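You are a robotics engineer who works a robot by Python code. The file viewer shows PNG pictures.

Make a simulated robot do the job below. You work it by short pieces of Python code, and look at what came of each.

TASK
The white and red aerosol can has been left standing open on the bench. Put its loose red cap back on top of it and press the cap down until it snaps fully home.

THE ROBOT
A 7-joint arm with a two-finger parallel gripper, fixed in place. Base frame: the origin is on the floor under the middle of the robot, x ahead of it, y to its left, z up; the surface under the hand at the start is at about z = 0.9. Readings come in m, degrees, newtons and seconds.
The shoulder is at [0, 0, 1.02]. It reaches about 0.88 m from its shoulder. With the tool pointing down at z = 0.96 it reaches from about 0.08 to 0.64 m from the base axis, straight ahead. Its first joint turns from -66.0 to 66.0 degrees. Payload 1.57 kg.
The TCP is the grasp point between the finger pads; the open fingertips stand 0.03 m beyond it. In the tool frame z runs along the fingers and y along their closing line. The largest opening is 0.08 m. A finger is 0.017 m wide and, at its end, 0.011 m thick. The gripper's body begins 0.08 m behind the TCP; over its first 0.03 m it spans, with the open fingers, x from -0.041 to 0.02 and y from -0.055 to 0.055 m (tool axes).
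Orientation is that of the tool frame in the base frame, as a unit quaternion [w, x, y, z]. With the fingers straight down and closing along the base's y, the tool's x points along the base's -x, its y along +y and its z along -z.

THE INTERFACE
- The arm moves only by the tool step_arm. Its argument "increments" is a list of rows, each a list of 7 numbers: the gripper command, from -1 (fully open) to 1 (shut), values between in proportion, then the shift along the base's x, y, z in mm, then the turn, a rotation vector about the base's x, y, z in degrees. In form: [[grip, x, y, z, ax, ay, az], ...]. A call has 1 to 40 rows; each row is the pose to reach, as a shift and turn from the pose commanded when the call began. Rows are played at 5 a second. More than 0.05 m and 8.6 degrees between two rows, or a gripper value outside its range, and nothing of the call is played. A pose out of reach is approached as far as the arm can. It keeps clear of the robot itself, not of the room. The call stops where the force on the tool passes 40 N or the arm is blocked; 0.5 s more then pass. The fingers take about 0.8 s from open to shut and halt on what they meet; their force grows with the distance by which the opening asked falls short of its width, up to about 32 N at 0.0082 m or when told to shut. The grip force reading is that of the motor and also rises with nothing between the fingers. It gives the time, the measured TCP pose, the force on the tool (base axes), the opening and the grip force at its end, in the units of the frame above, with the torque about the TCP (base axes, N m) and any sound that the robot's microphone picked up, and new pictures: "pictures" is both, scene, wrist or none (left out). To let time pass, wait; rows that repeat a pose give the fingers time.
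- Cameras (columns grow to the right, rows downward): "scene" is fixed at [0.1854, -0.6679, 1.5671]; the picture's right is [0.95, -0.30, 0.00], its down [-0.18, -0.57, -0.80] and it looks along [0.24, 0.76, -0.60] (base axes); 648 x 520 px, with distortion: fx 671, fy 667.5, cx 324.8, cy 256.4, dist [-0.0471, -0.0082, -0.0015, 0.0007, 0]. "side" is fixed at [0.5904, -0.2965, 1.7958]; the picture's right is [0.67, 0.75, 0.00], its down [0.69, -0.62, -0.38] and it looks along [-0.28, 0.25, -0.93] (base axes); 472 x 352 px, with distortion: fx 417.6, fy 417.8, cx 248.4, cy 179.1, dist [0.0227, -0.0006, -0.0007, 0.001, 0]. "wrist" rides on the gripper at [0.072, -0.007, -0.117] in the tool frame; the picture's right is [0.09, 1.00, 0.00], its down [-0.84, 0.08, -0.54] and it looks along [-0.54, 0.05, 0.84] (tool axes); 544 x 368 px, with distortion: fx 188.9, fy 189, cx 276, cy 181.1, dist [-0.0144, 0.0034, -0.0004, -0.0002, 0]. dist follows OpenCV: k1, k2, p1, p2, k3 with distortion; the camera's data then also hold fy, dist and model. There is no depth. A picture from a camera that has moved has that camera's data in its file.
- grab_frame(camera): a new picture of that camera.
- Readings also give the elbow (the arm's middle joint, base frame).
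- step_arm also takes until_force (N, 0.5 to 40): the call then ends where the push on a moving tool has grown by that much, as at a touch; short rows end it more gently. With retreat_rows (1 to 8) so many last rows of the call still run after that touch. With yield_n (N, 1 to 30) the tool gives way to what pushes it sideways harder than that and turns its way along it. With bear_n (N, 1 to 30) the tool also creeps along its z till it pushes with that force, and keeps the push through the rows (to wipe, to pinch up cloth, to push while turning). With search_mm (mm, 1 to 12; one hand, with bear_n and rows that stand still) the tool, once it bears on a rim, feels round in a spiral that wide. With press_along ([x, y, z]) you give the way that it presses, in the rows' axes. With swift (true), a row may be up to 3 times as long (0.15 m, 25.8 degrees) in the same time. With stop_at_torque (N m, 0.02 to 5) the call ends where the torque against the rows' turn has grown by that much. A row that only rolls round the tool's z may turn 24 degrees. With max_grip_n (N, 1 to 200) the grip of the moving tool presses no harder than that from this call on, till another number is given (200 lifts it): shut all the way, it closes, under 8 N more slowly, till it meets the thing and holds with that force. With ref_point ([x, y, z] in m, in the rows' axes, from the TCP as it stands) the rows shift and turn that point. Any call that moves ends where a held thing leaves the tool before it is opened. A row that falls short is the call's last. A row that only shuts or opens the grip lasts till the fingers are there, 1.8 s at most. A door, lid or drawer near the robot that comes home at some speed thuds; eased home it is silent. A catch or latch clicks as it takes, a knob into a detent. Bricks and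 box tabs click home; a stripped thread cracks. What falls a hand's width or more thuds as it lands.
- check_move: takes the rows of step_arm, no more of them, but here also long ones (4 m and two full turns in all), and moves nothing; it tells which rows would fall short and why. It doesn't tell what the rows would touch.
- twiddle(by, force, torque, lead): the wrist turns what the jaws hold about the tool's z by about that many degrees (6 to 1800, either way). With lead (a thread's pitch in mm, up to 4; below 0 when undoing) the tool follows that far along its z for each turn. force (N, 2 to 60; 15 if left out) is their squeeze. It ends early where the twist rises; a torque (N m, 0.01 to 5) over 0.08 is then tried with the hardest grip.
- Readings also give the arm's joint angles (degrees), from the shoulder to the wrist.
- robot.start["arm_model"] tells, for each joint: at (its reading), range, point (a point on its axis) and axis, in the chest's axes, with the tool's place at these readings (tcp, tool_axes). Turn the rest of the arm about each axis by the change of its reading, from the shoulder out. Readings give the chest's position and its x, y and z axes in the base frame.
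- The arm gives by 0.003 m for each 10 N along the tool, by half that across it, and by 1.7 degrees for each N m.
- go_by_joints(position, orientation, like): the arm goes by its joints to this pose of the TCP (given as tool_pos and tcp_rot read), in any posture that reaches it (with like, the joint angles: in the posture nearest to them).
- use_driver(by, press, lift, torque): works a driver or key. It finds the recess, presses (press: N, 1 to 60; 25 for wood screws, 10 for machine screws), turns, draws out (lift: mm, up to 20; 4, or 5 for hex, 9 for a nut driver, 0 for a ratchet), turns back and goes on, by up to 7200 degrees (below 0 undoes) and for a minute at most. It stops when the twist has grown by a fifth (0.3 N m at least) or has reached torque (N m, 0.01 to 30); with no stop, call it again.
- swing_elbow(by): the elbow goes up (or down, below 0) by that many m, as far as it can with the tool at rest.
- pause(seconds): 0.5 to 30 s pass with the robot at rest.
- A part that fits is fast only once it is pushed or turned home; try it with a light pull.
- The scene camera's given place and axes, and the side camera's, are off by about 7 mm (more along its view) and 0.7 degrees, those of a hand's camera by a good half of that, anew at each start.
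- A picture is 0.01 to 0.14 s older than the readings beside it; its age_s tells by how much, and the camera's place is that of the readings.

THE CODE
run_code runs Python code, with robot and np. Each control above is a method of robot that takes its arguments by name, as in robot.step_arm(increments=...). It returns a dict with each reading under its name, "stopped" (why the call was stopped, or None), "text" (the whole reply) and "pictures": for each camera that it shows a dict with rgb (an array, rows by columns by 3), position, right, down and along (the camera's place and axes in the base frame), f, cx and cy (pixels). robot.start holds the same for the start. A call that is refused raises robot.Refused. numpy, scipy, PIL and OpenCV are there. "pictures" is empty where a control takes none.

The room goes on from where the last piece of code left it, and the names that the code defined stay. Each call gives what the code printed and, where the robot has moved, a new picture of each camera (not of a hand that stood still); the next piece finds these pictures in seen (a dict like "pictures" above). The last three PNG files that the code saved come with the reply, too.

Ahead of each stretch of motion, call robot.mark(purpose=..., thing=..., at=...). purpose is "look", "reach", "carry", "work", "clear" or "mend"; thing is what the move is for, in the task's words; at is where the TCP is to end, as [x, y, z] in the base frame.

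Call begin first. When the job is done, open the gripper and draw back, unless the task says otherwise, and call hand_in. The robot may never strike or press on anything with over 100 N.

Request:
begin()

```text
The code runs in /workdir/runs/start0.
t: 0.0
tool_pos: [0.3709, 0.0194, 1.2224]
tcp_rot: [0.001, 0.0, 1.0, 0.0]
force: [-0.3, 0.0, 0.2]
torque: [-0.01, -0.01, 0.0]
gripper_width: 0.0799
grip_force: 0.0
joint angles: [-3.2, 9.4, -0.3, 74.0, 0.0, 96.8, 3.2]
elbow: [0.0869, 0.008, 1.3791]
chest position: [0.0001, 0.001, 1.0202]
chest axes: [[1.0, -0.0002, 0.0], [0.0002, 1.0, 0.0], [0.0, 0.0, 1.0]]
at 0 s; pictures: scene, wrist, side
```

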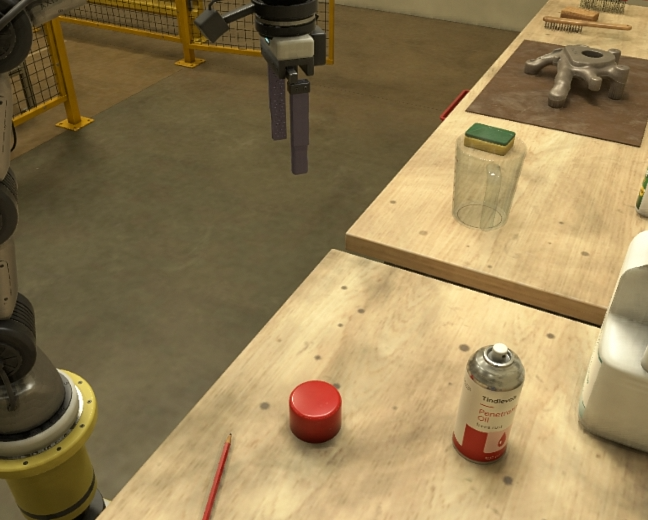

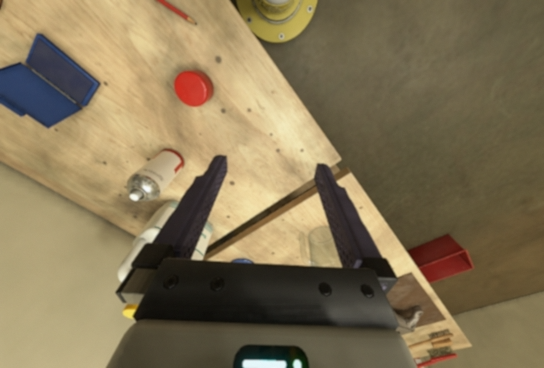

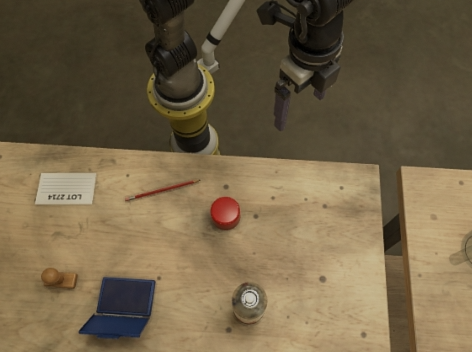

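```python
import cv2, json
from PIL import Image
print(robot.start.keys())
for k,v in robot.start.items():
    if k!='pictures': print(k, v)
P=robot.start['pictures']
for n,c in P.items():
    print(n,{k:v for k,v in c.items() if k!='rgb'})
def crop(c,box,s,name):
    im=Image.fromarray(c['rgb']).crop(box)
    im=im.resize((im.width*s,im.height*s),Image.BICUBIC); im.save(name)
crop(P['scene'],(270,320,550,480),4,'a.png')
crop(P['side'],(190,180,290,340),6,'b.png')
crop(P['wrist'],(110,50,240,220),6,'c.png')
```

```text
dict_keys(['stopped', 'text', 't', 'tool_pos', 'tcp_rot', 'force', 'torque', 'gripper_width', 'grip_force', 'joint angles', 'elbow', 'chest position', 'chest axes', 'pictures', 'arm_model'])
stopped None
text t: 0.0
tool_pos: [0.3709, 0.0194, 1.2224]
tcp_rot: [0.001, 0.0, 1.0, 0.0]
force: [-0.3, 0.0, 0.2]
torque: [-0.01, -0.01, 0.0]
gripper_width: 0.0799
grip_force: 0.0
joint angles: [-3.2, 9.4, -0.3, 74.0, 0.0, 96.8, 3.2]
elbow: [0.0869, 0.008, 1.3791]
chest position: [0.0001, 0.001, 1.0202]
chest axes: [[1.0, -0.0002, 0.0], [0.0002, 1.0, 0.0], [0.0, 0.0, 1.0]]
t 0.0
tool_pos [0.3709, 0.0194, 1.2224]
tcp_rot [0.001, 0.0, 1.0, 0.0]
force [-0.3, 0.0, 0.2]
torque [-0.01, -0.01, 0.0]
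gripper_width 0.0799
grip_force 0.0
joint angles [-3.2, 9.4, -0.3, 74.0, 0.0, 96.8, 3.2]
elbow [0.0869, 0.008, 1.3791]
chest position [0.0001, 0.001, 1.0202]
chest axes [[1.0, -0.0002, 0.0], [0.0002, 1.0, 0.0], [0.0, 0.0, 1.0]]
arm_model {'at': [-3.23, 9.4, -0.26, 74.03, 0.01, 96.82, 3.24], 'range': [[-64.0, 64.0], [-84.0, 118.0], [-26.0, 95.0], [2.0, 147.0], [-164.0, 164.0], [-115.0, 115.0], [-172.0, 172.0]], 'point': [[0.0, 0.0, -0.118], [0.0, 0.0, 0.0], [0.0301, 0.0017, 0.1823], [0.0877, 0.005, 0.3602], [0.1764, 0.01, 0.3997], [0.3722, 0.021, 0.4232], [0.3722, 0.021, 0.3572]], 'axis': [[0.0, 0.0, -1.0], [-0.0564, 0.9984, 0.0], [-0.0564, 0.9984, 0.0], [-0.0564, 0.9984, 0.0], [0.9913, 0.056, 0.119], [-0.0564, 0.9984, 0.0001], [0.0002, 0.0001, -1.0]], 'slides': [False, False, False, False, False, False, False], 'tcp': [0.3722, 0.021, 0.2022], 'tool_axes': [[-1.0, 0.0002, -0.0002], [0.0002, 1.0, 0.0001], [0.0002, 0.0001, -1.0]]}
scene {'position': array([ 0.1854, -0.6679,  1.5671]), 'right': array([ 0.9546, -0.2979,  0.    ]), 'down': array([-0.179 , -0.5736, -0.7994]), 'along': array([ 0.2381,  0.7631, -0.6008]), 'f': 671.0, 'cx': 324.8, 'cy': 256.4, 'fy': 667.5, 'dist': array([-0.0471, -0.0082, -0.0015,  0.0007,  0.    ]), 'model': 'radial', 'age_s': 0.016}
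wrist {'position': array([0.2995, 0.0151, 1.3399]), 'right': array([-9.320e-02,  9.957e-01,  8.000e-04]), 'down': array([0.8361, 0.0779, 0.5429]), 'along': array([ 0.5406,  0.0512, -0.8398]), 'f': 188.9, 'cx': 276.0, 'cy': 181.1, 'fy': 189.0, 'dist': array([-0.0144,  0.0034, -0.0004, -0.0002,  0.    ]), 'model': 'radial', 'age_s': 0.024}
side {'position': array([ 0.5904, -0.2965,  1.7958]), 'right': array([0.666 , 0.7459, 0.    ]), 'down': array([ 0.6909, -0.6169, -0.3771]), 'along': array([-0.2813,  0.2512, -0.9262]), 'f': 417.6, 'cx': 248.4, 'cy': 179.1, 'fy': 417.8, 'dist': array([ 0.0227, -0.0006, -0.0007,  0.001 ,  0.    ]), 'model': 'radial', 'age_s': 0.036}
at 0 s; pictures: a.png, b.png, c.png
```

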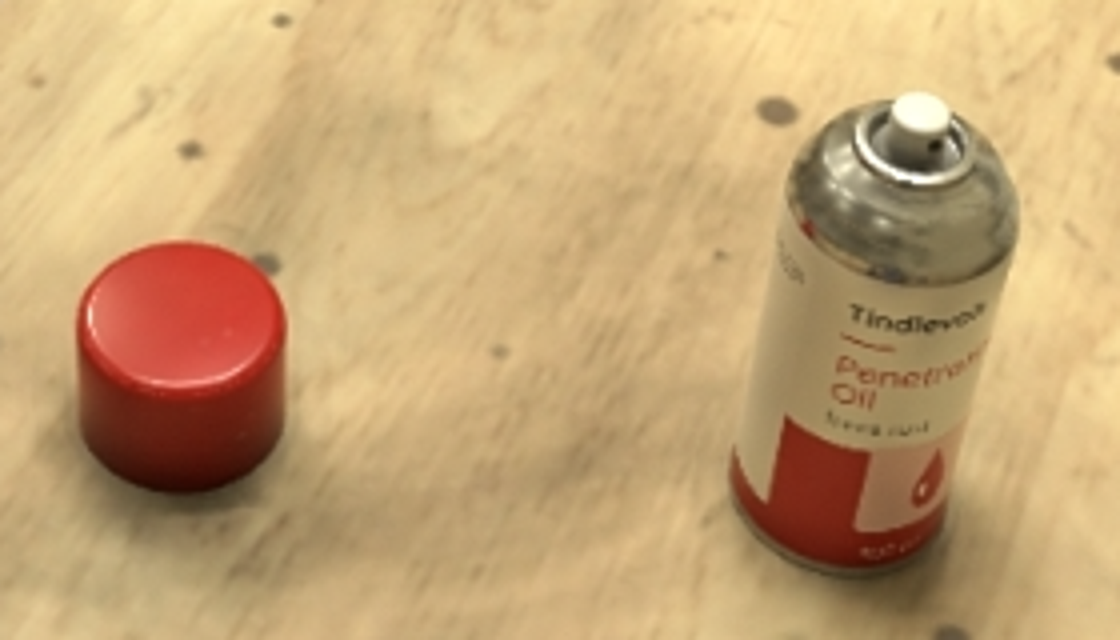

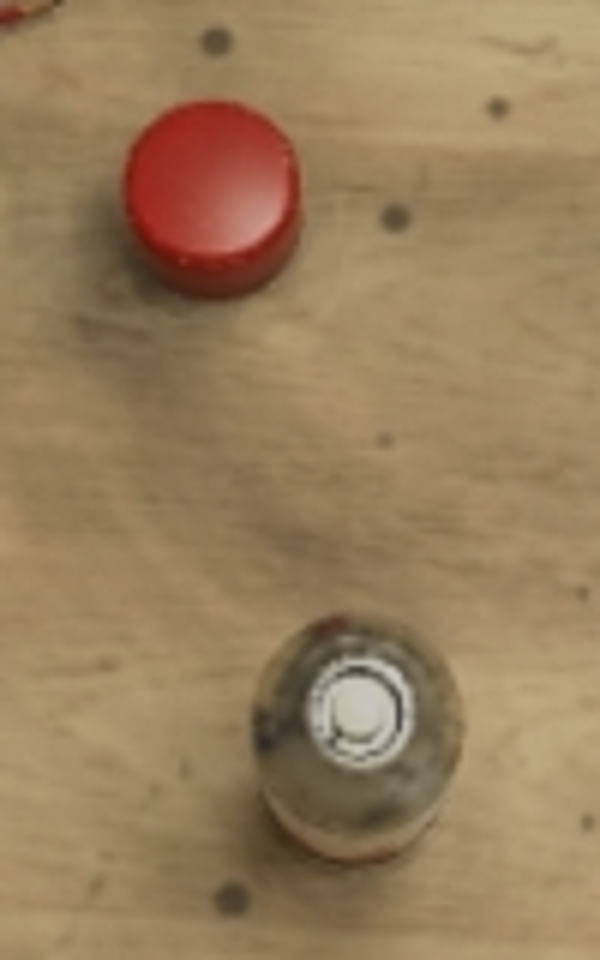

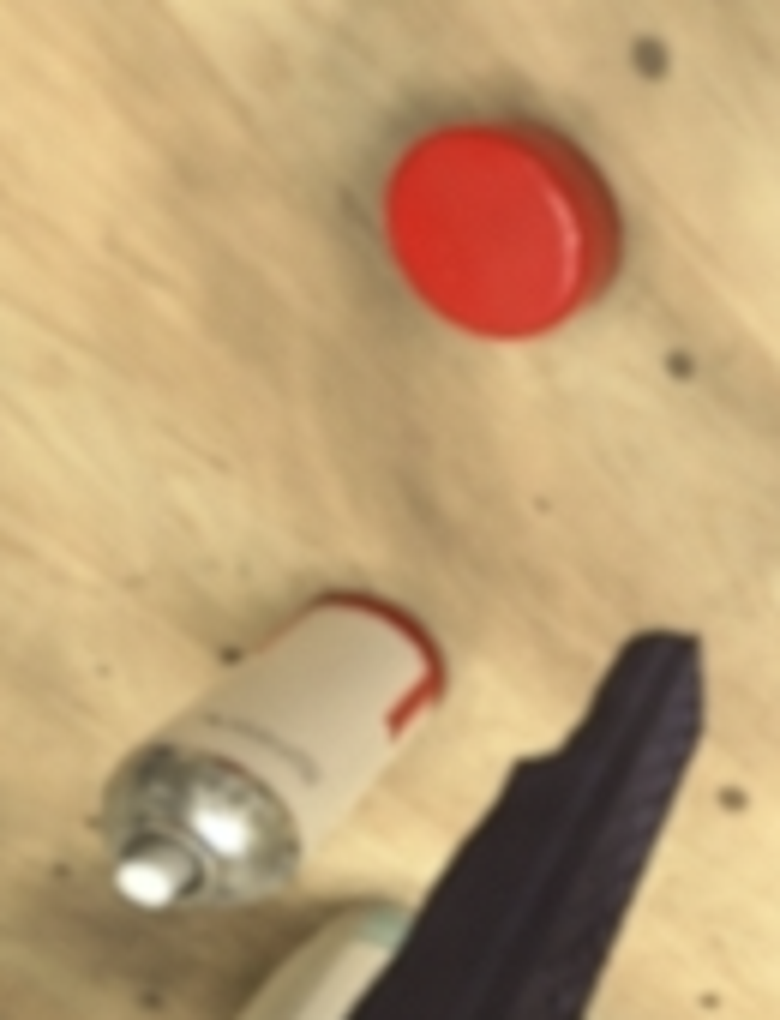

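```python
from scipy.optimize import least_squares
from scipy.spatial.transform import Rotation as Rot
def Km(c): return np.array([[c['f'],0,c['cx']],[0,c['fy'],c['cy']],[0,0,1.]])
def Rm(c):
    M=np.array([c['right'],c['down'],c['along']],float)
    U,_,V=np.linalg.svd(M); return U@V
def proj(c,X):
    X=np.atleast_2d(np.asarray(X,float))
    Y=(X-c['position'])@Rm(c).T
    x=Y[:,0]/Y[:,2]; y=Y[:,1]/Y[:,2]
    k1,k2,p1,p2,k3=c['dist']; r2=x*x+y*y
    g=1+k1*r2+k2*r2**2+k3*r2**3
    xd=x*g+2*p1*x*y+p2*(r2+2*x*x); yd=y*g+p1*(r2+2*y*y)+2*p2*x*y
    return np.c_[c['f']*xd+c['cx'],c['fy']*yd+c['cy']]
def ray(c,uv):
    p=cv2.undistortPoints(np.array([[uv]],float),Km(c),np.array(c['dist'],float))[0,0]
    d=Rm(c).T@np.array([p[0],p[1],1]); return d/np.linalg.norm(d)
def onz(c,uv,z):
    d=ray(c,uv); return c['position']+d*(z-c['position'][2])/d[2]
def tri(obs):
    A=np.zeros((3,3));b=np.zeros(3)
    for c,uv in obs:
        d=ray(c,uv);M=np.eye(3)-np.outer(d,d);A+=M;b+=M@c['position']
    X=np.linalg.solve(A,b)
    return X,[np.round(proj(c,X)[0]-uv,1) for c,uv in obs]
def un(o,s,X,Y): return np.array([o[0]+(X+.5)/s-.5,o[1]+(Y+.5)/s-.5])
S=lambda X,Y:un((270,320),4,X,Y); D=lambda X,Y:un((190,180),6,X,Y); W=lambda X,Y:un((110,50),6,X,Y)
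pts={'noz':(S(921,112),D(356,706),W(146,882)),
'captop':(S(183,312),D(211,180),W(482,230)),
'k1':(S(190,149),D(497,106),None),
'k2':(S(265,263),D(395,217),W(680,364)),
'k3':(S(499,351),D(385,440),W(542,504)),
'k4':(S(950,634),D(232,899),W(232,655)),
}
for n,(a,b,w) in pts.items():
    o=[(P['scene'],a),(P['side'],b)]
    print(n,tri(o))
    if w is not None: print('   ',tri(o+[(P['wrist'],w)]))
for n,s in (('scene',2),('side',3),('wrist',3)):
    c=P[n]; crop(c,(0,0,c['rgb'].shape[1],c['rgb'].shape[0]),s,n+'.png')
```

```text
noz (array([ 0.5241483 , -0.23596494,  1.05459984]), [array([6.1, 2.4]), array([ 0.1, -4.1])])
    (array([ 0.5291248 , -0.23334999,  1.05726476]), [array([ 9.3, -2. ]), array([ 3.2, -3.1]), array([-2.6, -5.2])])
captop (array([ 0.34272857, -0.14450239,  0.93579692]), [array([4.8, 2.5]), array([-0.2, -3. ])])
    (array([ 0.34891691, -0.14531062,  0.94043543]), [array([ 9.8, -0.7]), array([ 1.3, -1.4]), array([-1.3, -6.7])])
k1 (array([ 0.3789437 , -0.03392475,  0.88749384]), [array([4.8, 2.5]), array([-0.2, -3.3])])
k2 (array([ 0.38667848, -0.09377719,  0.88951597]), [array([4.8, 2.4]), array([-0.2, -3.2])])
    (array([ 0.39336065, -0.09558063,  0.89716723]), [array([10.1, -1.6]), array([ 1.3, -1.6]), array([-0.8, -6.3])])
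k3 (array([ 0.44711211, -0.15307036,  0.89014552]), [array([5.3, 2.5]), array([-0.1, -3.5])])
    (array([ 0.45293177, -0.15373931,  0.89750804]), [array([10.1, -1.9]), array([ 1.5, -2. ]), array([-1.1, -5.4])])
k4 (array([ 0.52968152, -0.29651714,  0.89696768]), [array([6.3, 2.7]), array([ 0.3, -4. ])])
    (array([ 0.53434122, -0.29489553,  0.89986959]), [array([ 9.6, -1. ]), array([ 2.3, -2.8]), array([-1.6, -3.8])])
at 0 s; pictures: scene.png, side.png, wrist.png
```

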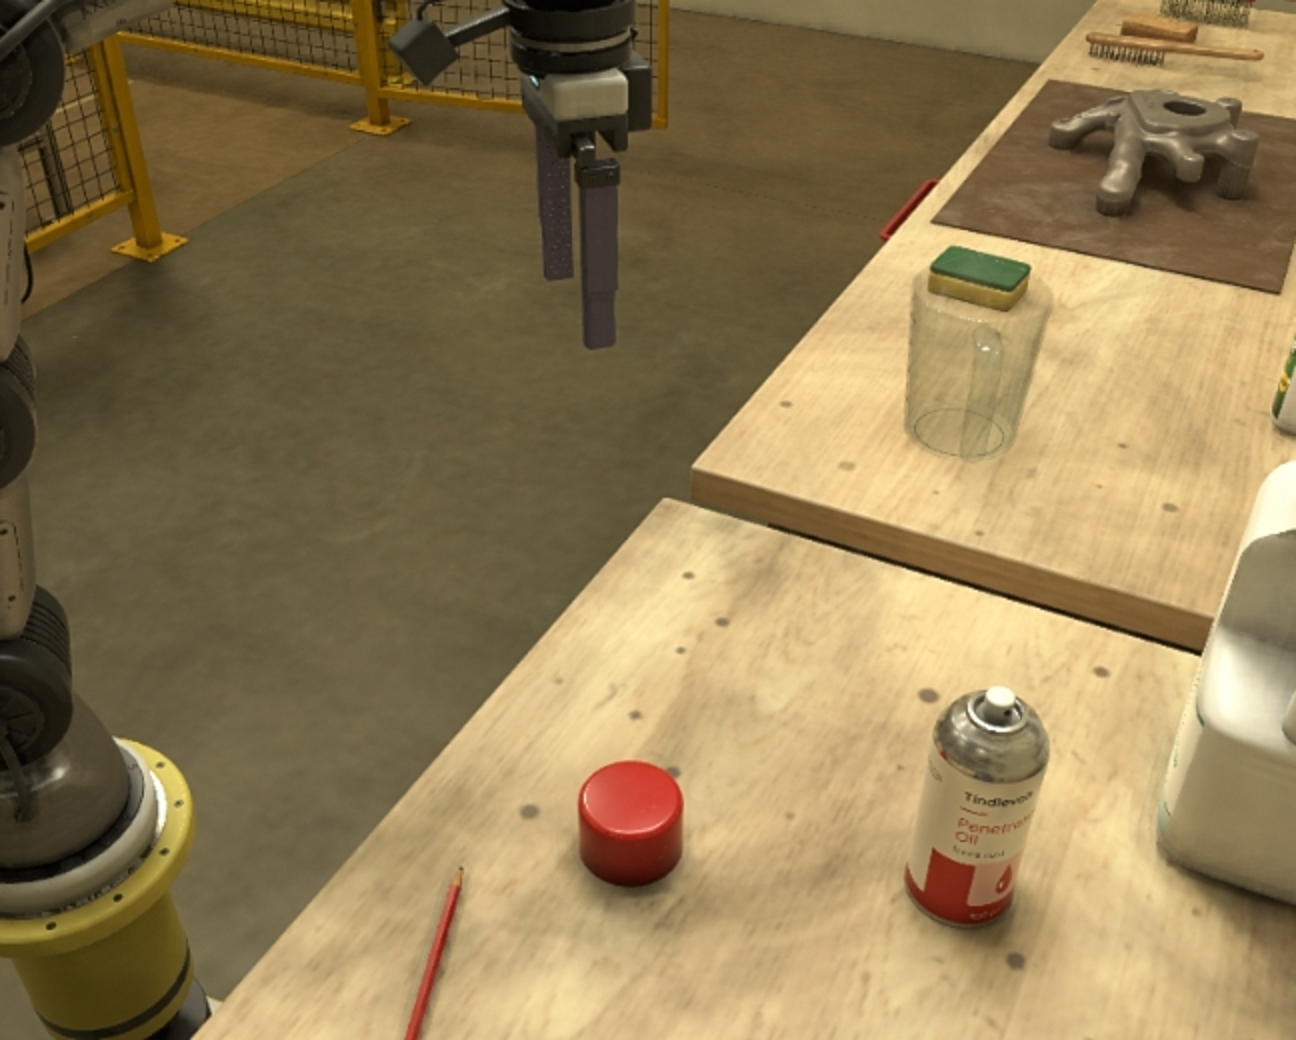

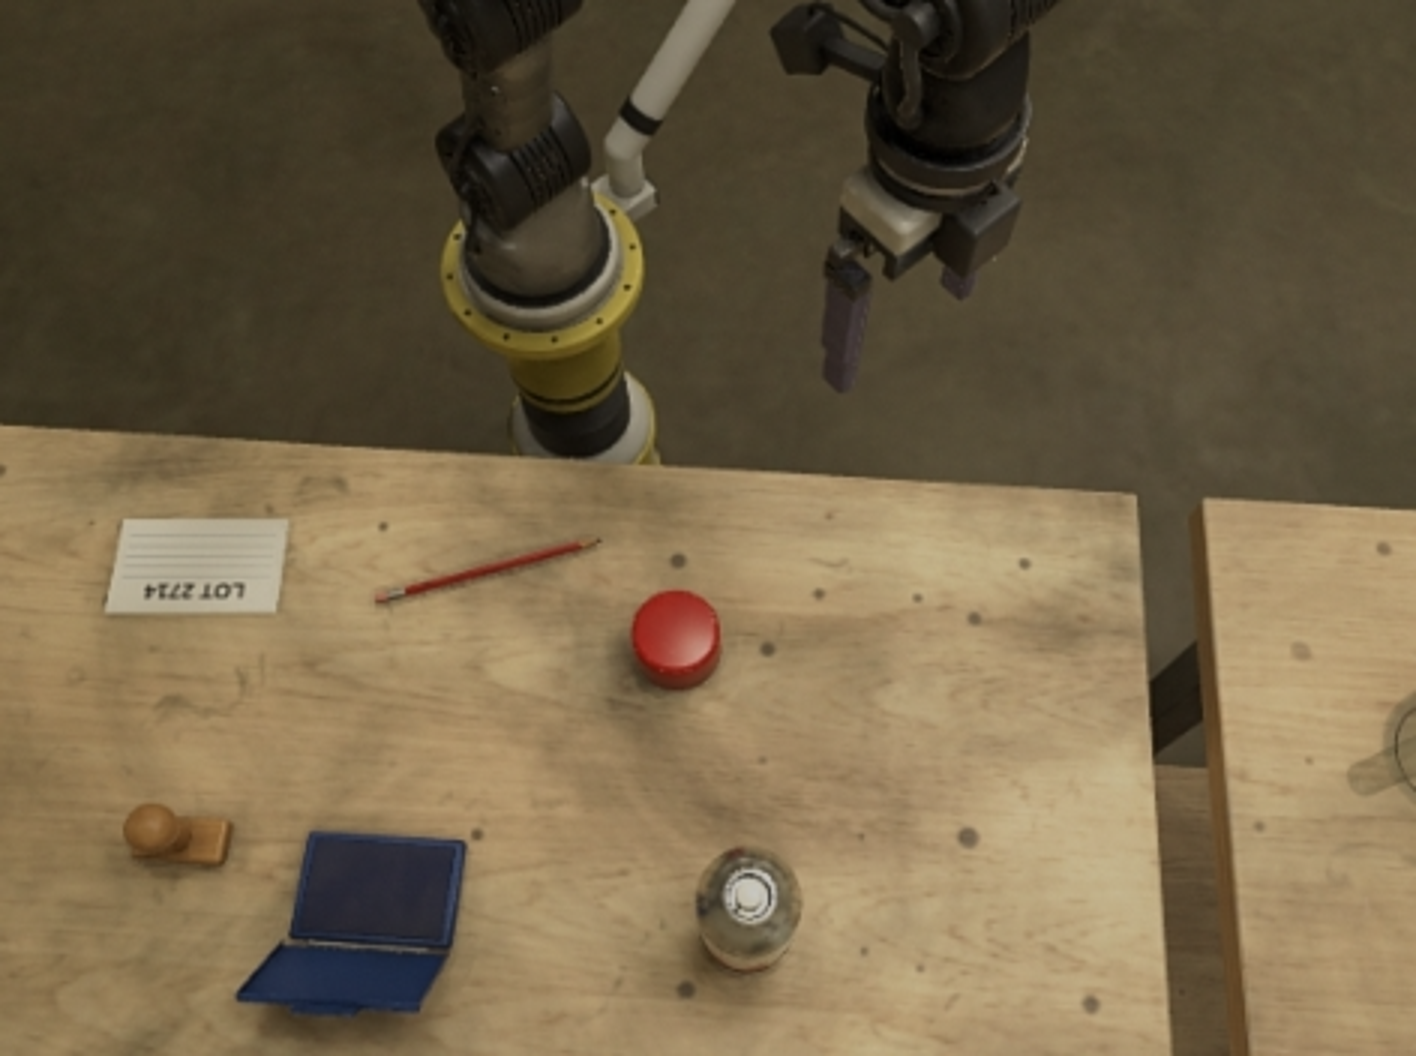

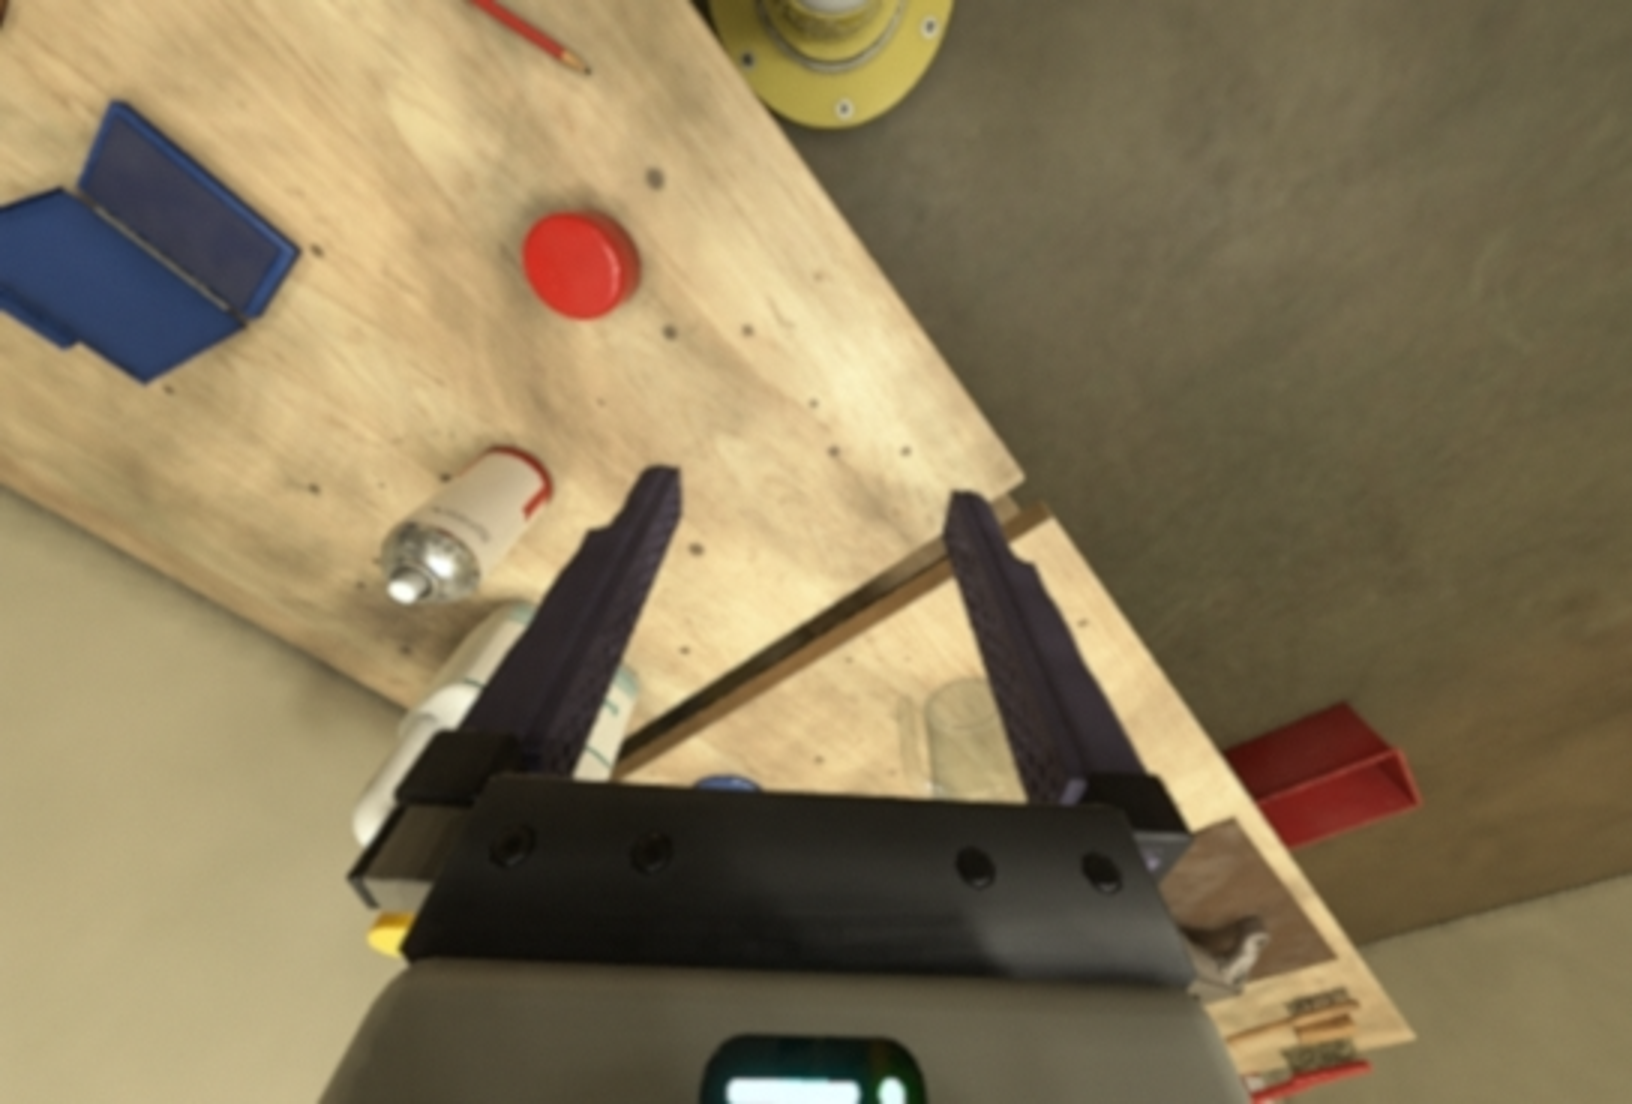

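```python
def blob(c,uv,r=4):
    g=c['rgb'].astype(float).sum(2)
    u,v=uv
    for it in range(3):
        x0,y0=int(round(u)),int(round(v))
        R=r+3
        p=g[y0-R:y0+R+1,x0-R:x0+R+1]
        if p.shape!=(2*R+1,2*R+1): return np.array(uv,float)
        yy,xx=np.mgrid[y0-R:y0+R+1,x0-R:x0+R+1]
        d=np.hypot(xx-u,yy-v)
        bg=np.median(p[(d>r)&(d<=R)])
        w=np.clip(bg-p,0,None)*(d<=r); w=np.clip(w-0.35*w.max(),0,None)
        u,v=(w*xx).sum()/w.sum(),(w*yy).sum()/w.sum()
    return np.array([u,v])
raw={'A':((529,811),(678,560),(655,178)),'k1':((635,715),(819,594),(748,330)),'k2':(None,(767,649),(670,332)),
'B':((681,650),(917,597),(813,403)),'C':((722,622),(974,619),(833,452)),'D':((688,575),(1024,563),(906,451)),
'E':((928,695),(967,837),(696,549)),'F':((1101,671),(1091,1003),(685,650)),'k3':((790,816),(762,760),(601,402)),
'k4':((1016,961),(686,989),None),'G':(None,(476,834),(317,250)),'H':((786,404),(1384,548),(1083,623)),'I':((847,466),(1301,651),None)}
OBS={}
for n,t in raw.items():
    for cam,s,p in zip(('scene','side','wrist'),(2,3,3),t):
        if p is None: continue
        uv=un((0,0),s,*p); b=blob(P[cam],uv,5 if cam=='scene' else 3)
        OBS[(n,cam)]=b
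        print(n,cam,np.round(uv,1),np.round(b-uv,1))
crop(P['scene'],(255,110,325,185),12,'a.png')
crop(P['side'],(260,70,340,140),12,'b.png')
crop(P['wrist'],(185,140,360,200),8,'c.png')
```

```text
A scene [264.2 405.2] [0.1 0.3]
A side [225.7 186.3] [-0.2  0.2]
A wrist [218.  59.] [-0.2  0.2]
k1 scene [317.2 357.2] [ 0.1 -0.1]
k1 side [272.7 197.7] [-0.1 -0.1]
k1 wrist [249.  109.7] [-0.3  0.1]
k2 side [255.3 216. ] [ 0.1 -0.1]
k2 wrist [223.  110.3] [-0.  0.]
B scene [340.2 324.8] [-0.2  0.1]
B side [305.3 198.7] [0.1 0.3]
B wrist [270.7 134. ] [-0.   0.2]
C scene [360.8 310.8] [ 0.1 -0.2]
C side [324.3 206. ] [ 0.2 -0.1]
C wrist [277.3 150.3] [ 0.2 -0.1]
D scene [343.8 287.2] [-0.1 -0. ]
D side [341.  187.3] [0.  0.1]
D wrist [301.7 150. ] [-0.2  0. ]
E scene [463.8 347.2] [0.1 0.3]
E side [322.  278.7] [-0.2 -0.1]
E wrist [231.7 182.7] [-0.1 -0. ]
F scene [550.2 335.2] [-0.1  0.3]
F side [363.3 334. ] [-0.1  0.3]
F wrist [228.  216.3] [-0.2  0.1]
k3 scene [394.8 407.8] [-0.3 -0.2]
k3 side [253.7 253. ] [ 0. -0.]
k3 wrist [200.  133.7] [-0.1 -0. ]
k4 scene [507.8 480.2] [-0.7 -0.6]
k4 side [228.3 329.3] [ 0.1 -0. ]
G side [158.3 277.7] [0.2 0.2]
G wrist [105.3  83. ] [-0.2  0.1]
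H scene [392.8 201.8] [-0.2 -0.1]
H side [461.  182.3] [-0.3  0.2]
H wrist [360.7 207.3] [-0.2 -0.1]
I scene [423.2 232.8] [-0.2 -0.3]
I side [433.3 216.7] [0.2 0.4]
at 0 s; pictures: a.png, b.png, c.png
```

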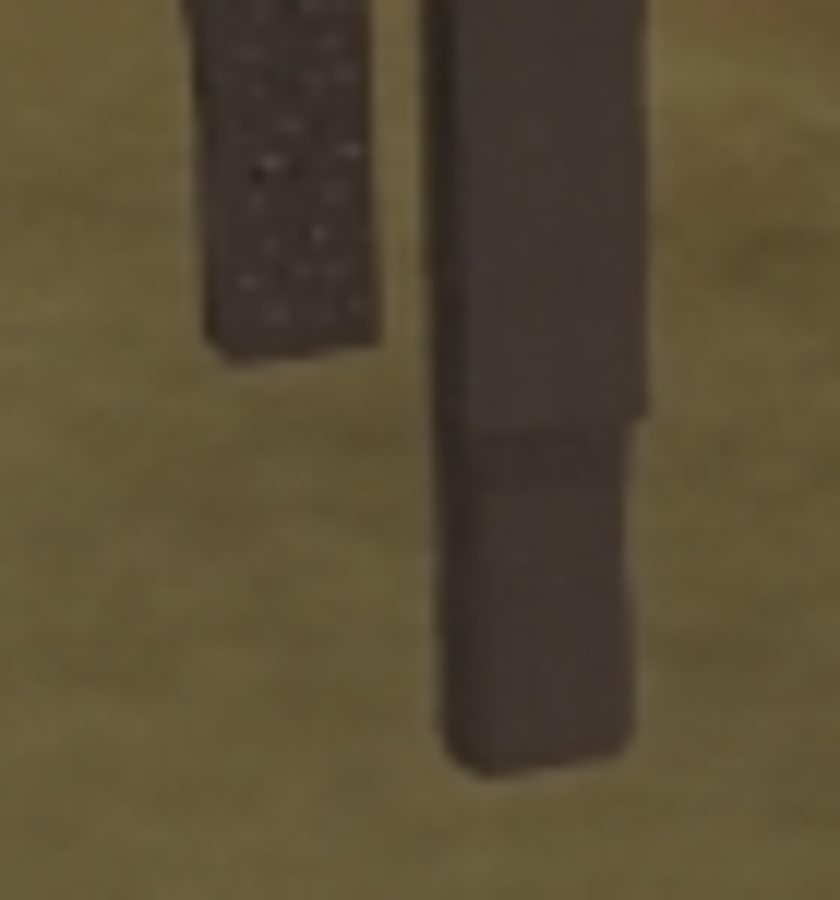

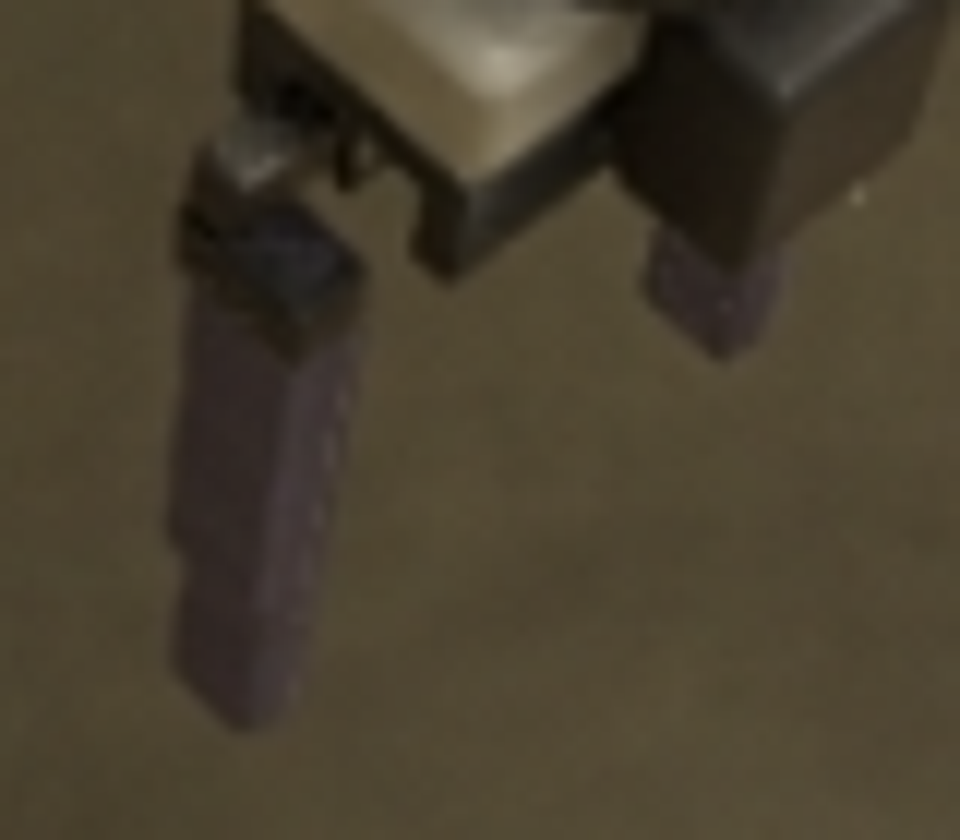

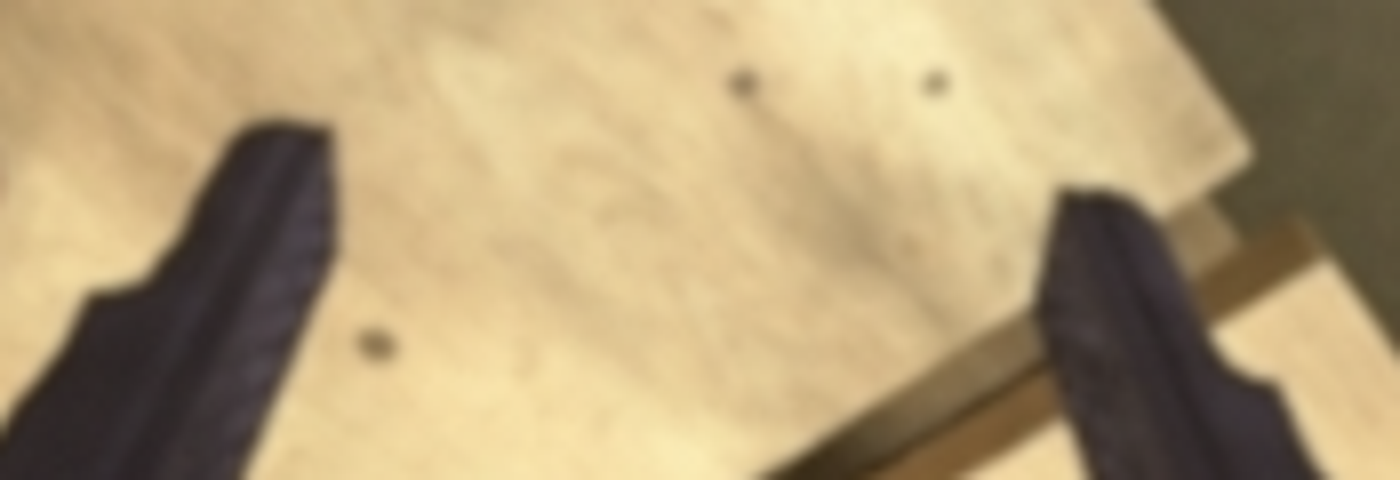

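```python
def q2R(q): return Rot.from_quat([q[1],q[2],q[3],q[0]]).as_matrix()
FR={'w0':dict(cam=P['wrist'],p=np.array(robot.start['tool_pos']),R=q2R(robot.start['tcp_rot']))}
KO={}   # (knot, view)->uv
for (n,cam),uv in OBS.items(): KO[(n,'w0' if cam=='wrist' else cam)]=uv
p0,R0=FR['w0']['p'],FR['w0']['R']
FIX=[('scene',p0+R0@[0,.04,.03],un((255,110),12,307,355),.7),('scene',p0+R0@[0,-.051,.03],un((255,110),12,557,768),.7),
('side',p0+R0@[-.0085,.04,.03],un((260,70),12,725,364),.8),('side',p0+R0@[-.0085,-.051,.03],un((260,70),12,243,742),.8),
('w0',p0+R0@[.0085,-.04,.03],un((185,140),8,331,125),.8),('w0',p0+R0@[.0085,.04,.03],un((185,140),8,1060,185),.8)]
def adj(c,d,Rt=np.eye(3)):
    c=dict(c); R=Rot.from_rotvec(Rt@d[3:]).as_matrix()
    M=Rm(c)@R.T
    c['right'],c['down'],c['along']=M; c['position']=c['position']+Rt@d[:3]; return c
def cams(x):
    C={'scene':adj(P['scene'],x[0:6]),'side':adj(P['side'],x[6:12])}
    for k,f in FR.items(): C[k]=adj(f['cam'],x[12:18],f['R'])
    return C
def BA(verbose=True):
    names=sorted({n for n,v in KO})
    init=[]
    for n in names:
        v=[v for (m,v) in KO if m==n][0]
        c=P[v] if v in P else FR[v]['cam']
        init+=list(onz(c,KO[(n,v)],.9)[:2])
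    nf=len(FR)
    x0=np.r_[np.zeros(18),.9,.93,init,np.zeros(6*nf)]
    def getC(x):
        C=cams(x); e=x[20+2*len(names):].reshape(-1,6)
        for i,k in enumerate(FR): C[k]=adj(C[k],e[i])
        return C,e
    def res(x):
        C,e=getC(x); r=[]
        for (n,v),uv in KO.items():
            i=names.index(n); X=[x[20+2*i],x[21+2*i],x[19] if n in('H','I') else x[18]]
            r+=list((proj(C[v],X)[0]-uv)/.3)
        for v,X,uv,s in FIX: r+=list((proj(C[v],X)[0]-uv)/s)
        sg=np.r_[[.006]*3,[np.radians(.6)]*3]
        r+=list(x[:6]/sg)+list(x[6:12]/sg)+list(x[12:18]/(sg*.55))
        r+=list((e/np.r_[[.0004]*3,[.001]*3]).ravel())
        return np.array(r)
    s=least_squares(res,x0,x_scale=.01,loss='soft_l1',f_scale=2)
    x=s.x; cov=np.linalg.inv(s.jac.T@s.jac); sd=np.sqrt(np.diag(cov))
    C,e=getC(x)
    KN={n:np.array([x[20+2*i],x[21+2*i],x[19] if n in('H','I') else x[18]]) for i,n in enumerate(names)}
    if verbose:
        for i,n in enumerate(('scene','side','wrist')): print(n,np.round(x[6*i:6*i+3]*1e3,1),np.round(np.degrees(x[6*i+3:6*i+6]),2))
        print('z',x[18:20],sd[18:20],'sd xy',sd[20:24],'cost',s.cost)
        r=res(x); print('rms knots px',np.sqrt(np.mean(r[:2*len(KO)]**2))*.3)
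        for j,k in enumerate(KO):
            if np.abs(r[2*j:2*j+2]).max()>2: print('  big',k,np.round(r[2*j:2*j+2]*.3,2))
        for v,X,uv,s_ in FIX: print('  fix',v,np.round(proj(C[v],X)[0]-uv,2))
    return x,C,KN
xb,C,KN=BA()
for n,(a,b,w) in pts.items():
    o=[(C['scene'],a),(C['side'],b)]
    if w is not None: o+=[(C['w0'],w)]
    print(n,tri(o))
print('jug corner',onz(C['scene'],(581,425),xb[18]),onz(C['scene'],(647,450),xb[18]))
```

```text
scene [ 4.3  2.8 -3.4] [ 0.32 -0.47 -0.77]
side [ 1.5  4.7 -2.5] [0.31 0.01 0.27]
wrist [11.6  0.3 -3.7] [-0.21 -0.08  0.01]
z [0.90049791 0.89931993] [0.00212386 0.00263385] sd xy [0.00099834 0.00117337 0.00101264 0.00124605] cost 10.289765276608444
rms knots px 0.0705659111057743
  fix scene [-0.27 -0.45]
  fix scene [-0.04  0.03]
  fix side [-0.33 -0.08]
  fix side [ 0.37 -0.03]
  fix w0 [ 0.51 -0.02]
  fix w0 [-0.75 -0.12]
noz (array([ 0.53118839, -0.2325335 ,  1.05942233]), [array([-0.4,  0.4]), array([0.3, 0. ]), array([-0.3,  0.2])])
captop (array([ 0.35113552, -0.14235369,  0.94492596]), [array([-1. ,  0.6]), array([-0.2, -0.3]), array([0.2, 1.2])])
k1 (array([ 0.38871207, -0.03469654,  0.9012792 ]), [array([-0., -0.]), array([0., 0.])])
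k2 (array([ 0.39584156, -0.09267435,  0.90108357]), [array([-0.3,  0.1]), array([ 0.1, -0. ]), array([-0.1,  0.2])])
k3 (array([ 0.45527591, -0.15096752,  0.90041923]), [array([-0.1,  0.2]), array([ 0. , -0.1]), array([-0. ,  0.1])])
k4 (array([ 0.53603267, -0.29233841,  0.90240807]), [array([-0.4,  1. ]), array([-0.2, -0.4]), array([0.1, 0.7])])
jug corner [ 0.66668858 -0.25075545  0.90049791] [ 0.72060719 -0.30980492  0.90049791]
at 0 s; pictures: none, as the robot has not moved
```

```python
def circ(cx,cy,z,r,n=180):
    a=np.linspace(0,2*np.pi,n); return np.c_[cx+r*np.cos(a),cy+r*np.sin(a),np.full(n,z)]
def overlay(c,box,s,curves,name):
    im=np.array(Image.fromarray(c['rgb']).crop(box).resize(((box[2]-box[0])*s,(box[3]-box[1])*s),Image.BICUBIC))
    cols=[(0,255,255),(0,255,0),(0,0,255),(255,255,0),(255,0,255)]
    for i,X in enumerate(curves):
        uv=(proj(c,X)-box[:2]+.5)*s-.5
        for p in uv[::2]: cv2.circle(im,(int(round(p[0])),int(round(p[1]))),1,cols[i%5],-1)
    if name: Image.fromarray(im).save(name)
    return im
def red_contour(c,seed,s=4,R=45):
    u,v=map(int,seed); box=(max(u-R,0),max(v-R,0),u+R,v+R)
    im=np.array(Image.fromarray(c['rgb']).crop(box).resize(((box[2]-box[0])*s,(box[3]-box[1])*s),Image.BICUBIC)).astype(float)
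    q=im[...,1]/(im[...,0]+1)
    m=(q<.58).astype(np.uint8)
    cs,_=cv2.findContours(m,cv2.RETR_EXTERNAL,cv2.CHAIN_APPROX_NONE)
    cc=max(cs,key=cv2.contourArea); h=cc[:,0,:].astype(float)
    return (h+.5)/s-.5+box[:2]
from scipy.spatial import ConvexHull
def hull_d(c,X,uv):
    H=ConvexHull(proj(c,X)); return (uv@H.equations[:,:2].T+H.equations[:,2]).max(1)
def capmodel(x,y,z0,r,h,f=.004):
    L=[circ(x,y,z0,r,90),circ(x,y,z0+h-f,r,90)]
    for a in (30,60,90): L.append(circ(x,y,z0+h-f+f*np.sin(np.radians(a)),r-f+f*np.cos(np.radians(a)),90))
    return np.vstack(L)
zt=xb[18]
con={k:red_contour(C[k],proj(C[k],[.351,-.142,.925])[0],R=45 if k=='scene' else 28)[::6] for k in ('scene','side','w0')}
f=lambda p:np.concatenate([hull_d(C[k],capmodel(p[0],p[1],zt,p[2],p[3]),con[k]) for k in con])
s=least_squares(f,[.351,-.142,.031,.045],x_scale=.001,loss='soft_l1',f_scale=.5); print(s.x,np.std(f(s.x)))
cp=s.x
can=np.array([.5312,-.2325])
cur=[circ(*can,zt,.031),circ(*can,zt+.118,.031),circ(*can,zt+.143,.016),circ(*can,zt+.159,.007),capmodel(cp[0],cp[1],zt,cp[2],cp[3])[:180]]
overlay(C['scene'],(270,320,550,480),5,cur,'a.png')
overlay(C['side'],(190,180,290,340),6,cur,'b.png')
overlay(C['w0'],(110,50,240,220),6,cur,'c.png');
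```

```text
[ 0.35149631 -0.14317251  0.03074434  0.0466885 ] 0.3701580362283413
at 0 s; pictures: a.png, b.png, c.png
```

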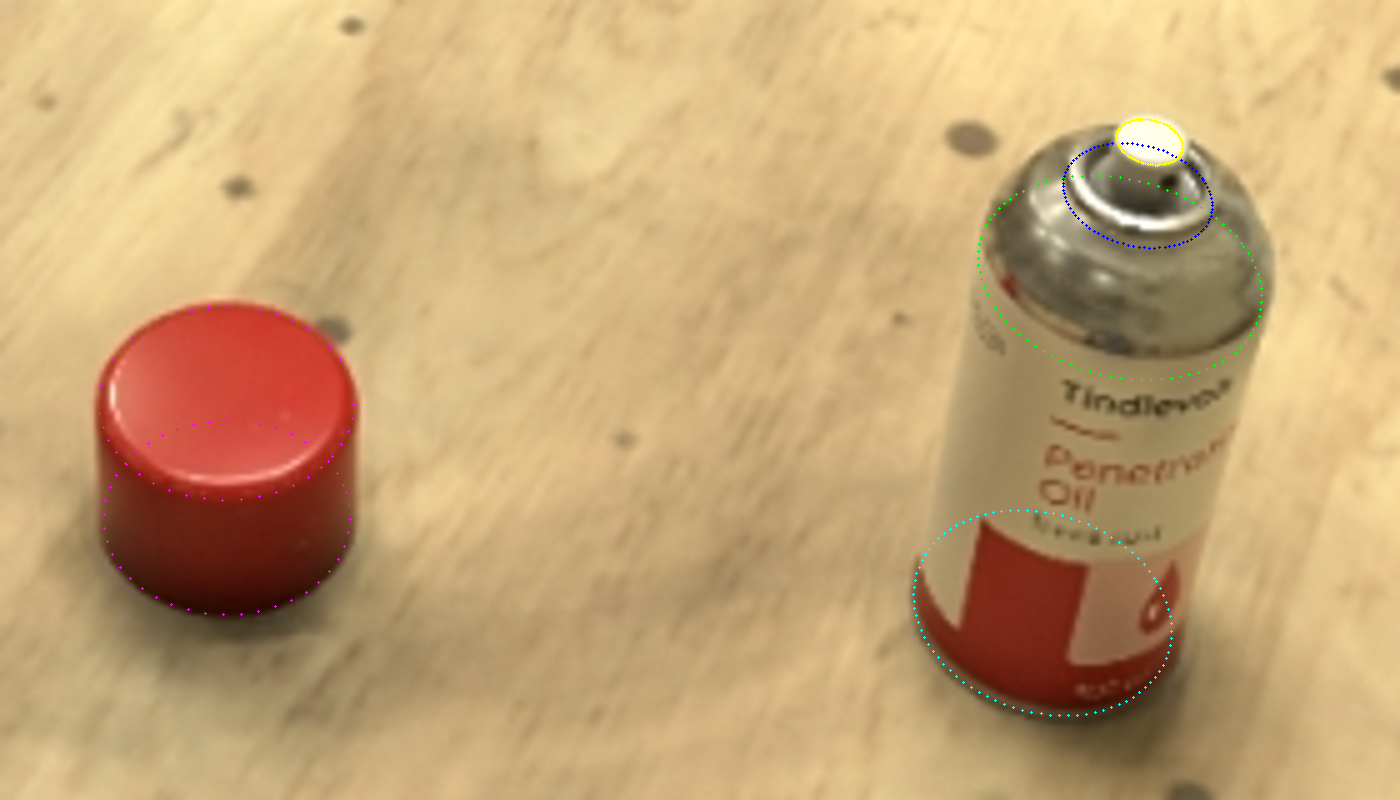

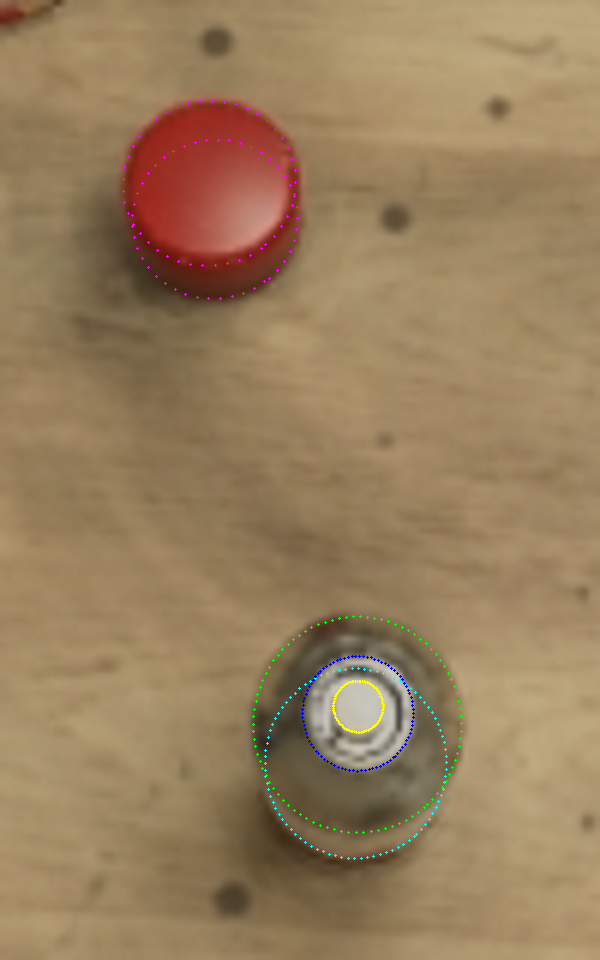

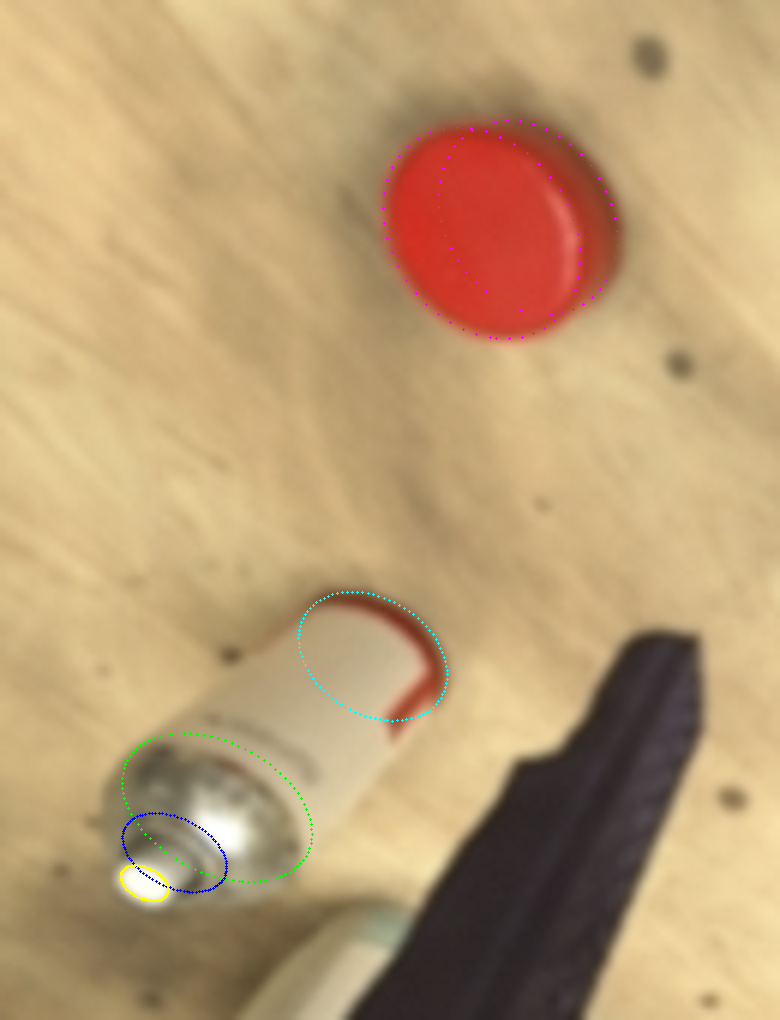

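```python
def ease(n):
    t=np.arange(1,n+1)/n; return 0.5-0.5*np.cos(np.pi*t)
def bez(pts,n):
    pts=[np.array(p,float) for p in pts]; out=[]
    for t in ease(n):
        q=pts
        while len(q)>1: q=[a*(1-t)+b*t for a,b in zip(q[:-1],q[1:])]
        out.append(q[0])
    return np.array(out)
def Rdown(yaw): return Rot.from_euler('z',yaw,degrees=True).as_matrix()@np.diag([-1.,1,-1])
def mkrows(path,p_from,rv,g):
    n=len(path); e=ease(n); g=np.broadcast_to(g,n)
    return [[float(g[i]),*map(float,(path[i]-p_from)*1e3),*map(float,np.array(rv)*e[i])] for i in range(n)]
def show(r):
    print(r['text'])
YAW=-30
tgt=np.array([.3515,-.143,1.0])
path=bez([p0,[.355,-.115,1.17],[.3515,-.143,1.09],tgt],12)
rv=np.degrees(Rot.from_matrix(Rdown(YAW)@R0.T).as_rotvec())
rows=mkrows(path,p0,rv,-1)
print(robot.check_move(increments=rows)['text'])
robot.mark(purpose='reach',thing='red cap',at=[.3515,-.143,.939])
r1=robot.step_arm(increments=rows,pictures='both'); show(r1)
```

```text
every row is in reach
t: 2.9
tool_pos: [0.3535, -0.1415, 1.0003]
tcp_rot: [-0.003, 0.255, 0.967, 0.0]
force: [0.0, 0.5, 0.1]
torque: [0.01, 0.0, 0.01]
gripper_width: 0.0799
grip_force: 0.0
joint angles: [21.8, 6.5, 18.5, 99.1, 0.0, 56.3, 7.9]
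elbow: [0.1163, -0.0465, 1.3615]
joints allow a turn about the tool's z of: [160.0, -180.0]
chest position: [0.0001, 0.001, 1.0202]
chest axes: [[1.0, 0.0, 0.0], [0.0, 1.0, 0.0], [0.0, 0.0, 1.0]]
at 3 s; pictures: scene, wrist, side
```

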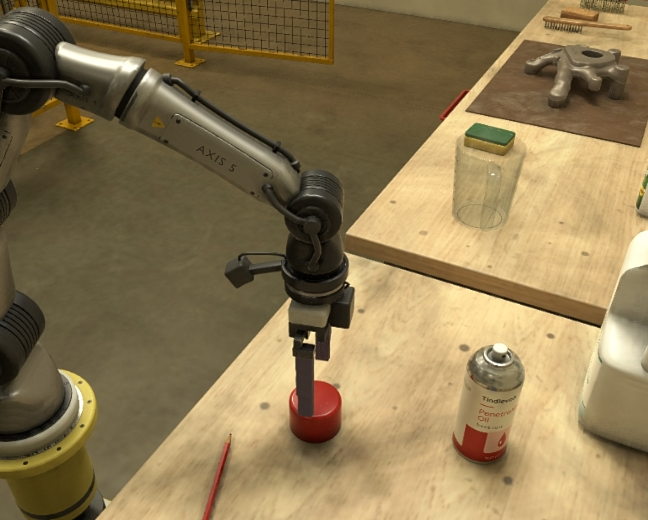

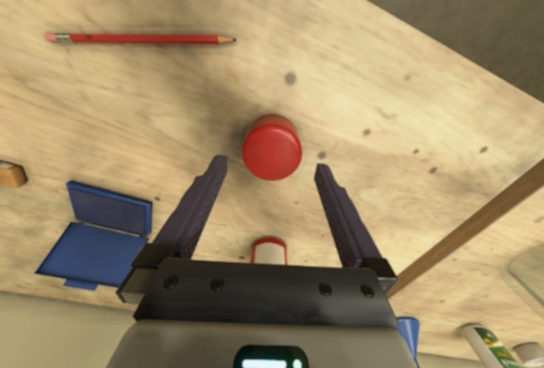

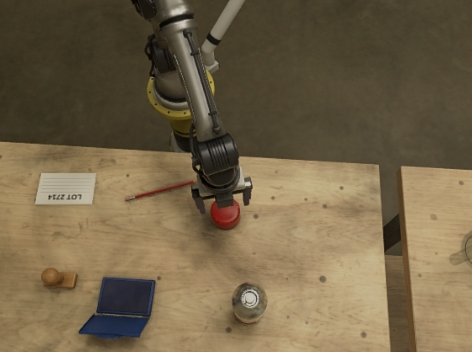

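```python
def addframe(key,r,pics,rad=None):
    FR[key]=dict(cam=pics['wrist'],p=np.array(r['tool_pos']),R=q2R(r['tcp_rot']))
    return adj(FR[key]['cam'],xb[12:18],FR[key]['R'])
s1=dict(seen)
c=addframe('w1',r1,s1)
for n,X in KN.items():
    uv=proj(c,X)[0]
    if 8<uv[0]<536 and 8<uv[1]<360: print(n,np.round(uv,1),np.round(blob(c,uv,6 if n in('A','k2') else 4)-uv,1))
overlay(c,(100,10,520,270),3,[np.repeat(np.array(list(KN.values())),2,0),capmodel(cp[0],cp[1],zt,cp[2],cp[3])[:180],circ(*can,zt,.031)],'a.png')
def tips(p,R,w=.04):
    L=[]
    for sy in (-1,1):
        q=np.array([[.0085,sy*w,.03],[-.0085,sy*w,.03],[-.0085,sy*(w+.011),.03],[.0085,sy*(w+.011),.03]])
        L.append(np.repeat(p+q@R.T,2,0))
    return L
def withpic(cam,pic):
    c=dict(cam); c['rgb']=pic['rgb']; return c
overlay(withpic(C['scene'],s1['scene']),(280,330,360,445),9,tips(FR['w1']['p'],FR['w1']['R']),'b.png')
overlay(withpic(C['side'],s1['side']),(180,165,270,235),10,tips(FR['w1']['p'],FR['w1']['R']),'c.png');
```

```text
A [290.2  77.6] [-0.6  0.9]
B [417.1 151.5] [-1.6 -0.4]
C [434.6 170.7] [-1.8 -0.7]
D [485.8 149.7] [-2.5 -0.4]
E [361.3 244.2] [-3.2  2.6]
F [365. 283.] [-1.3  5.2]
G [156.2 199. ] [ 0.7 -0.7]
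k1 [367.6 132.1] [-1.2 -0.1]
k2 [322.4 155.2] [-0.9 -0.4]
k3 [296.4 203.2] [-0.5 -0.9]
k4 [241.8 258.3] [-0.2 -1.2]
at 3 s; pictures: a.png, b.png, c.png
```

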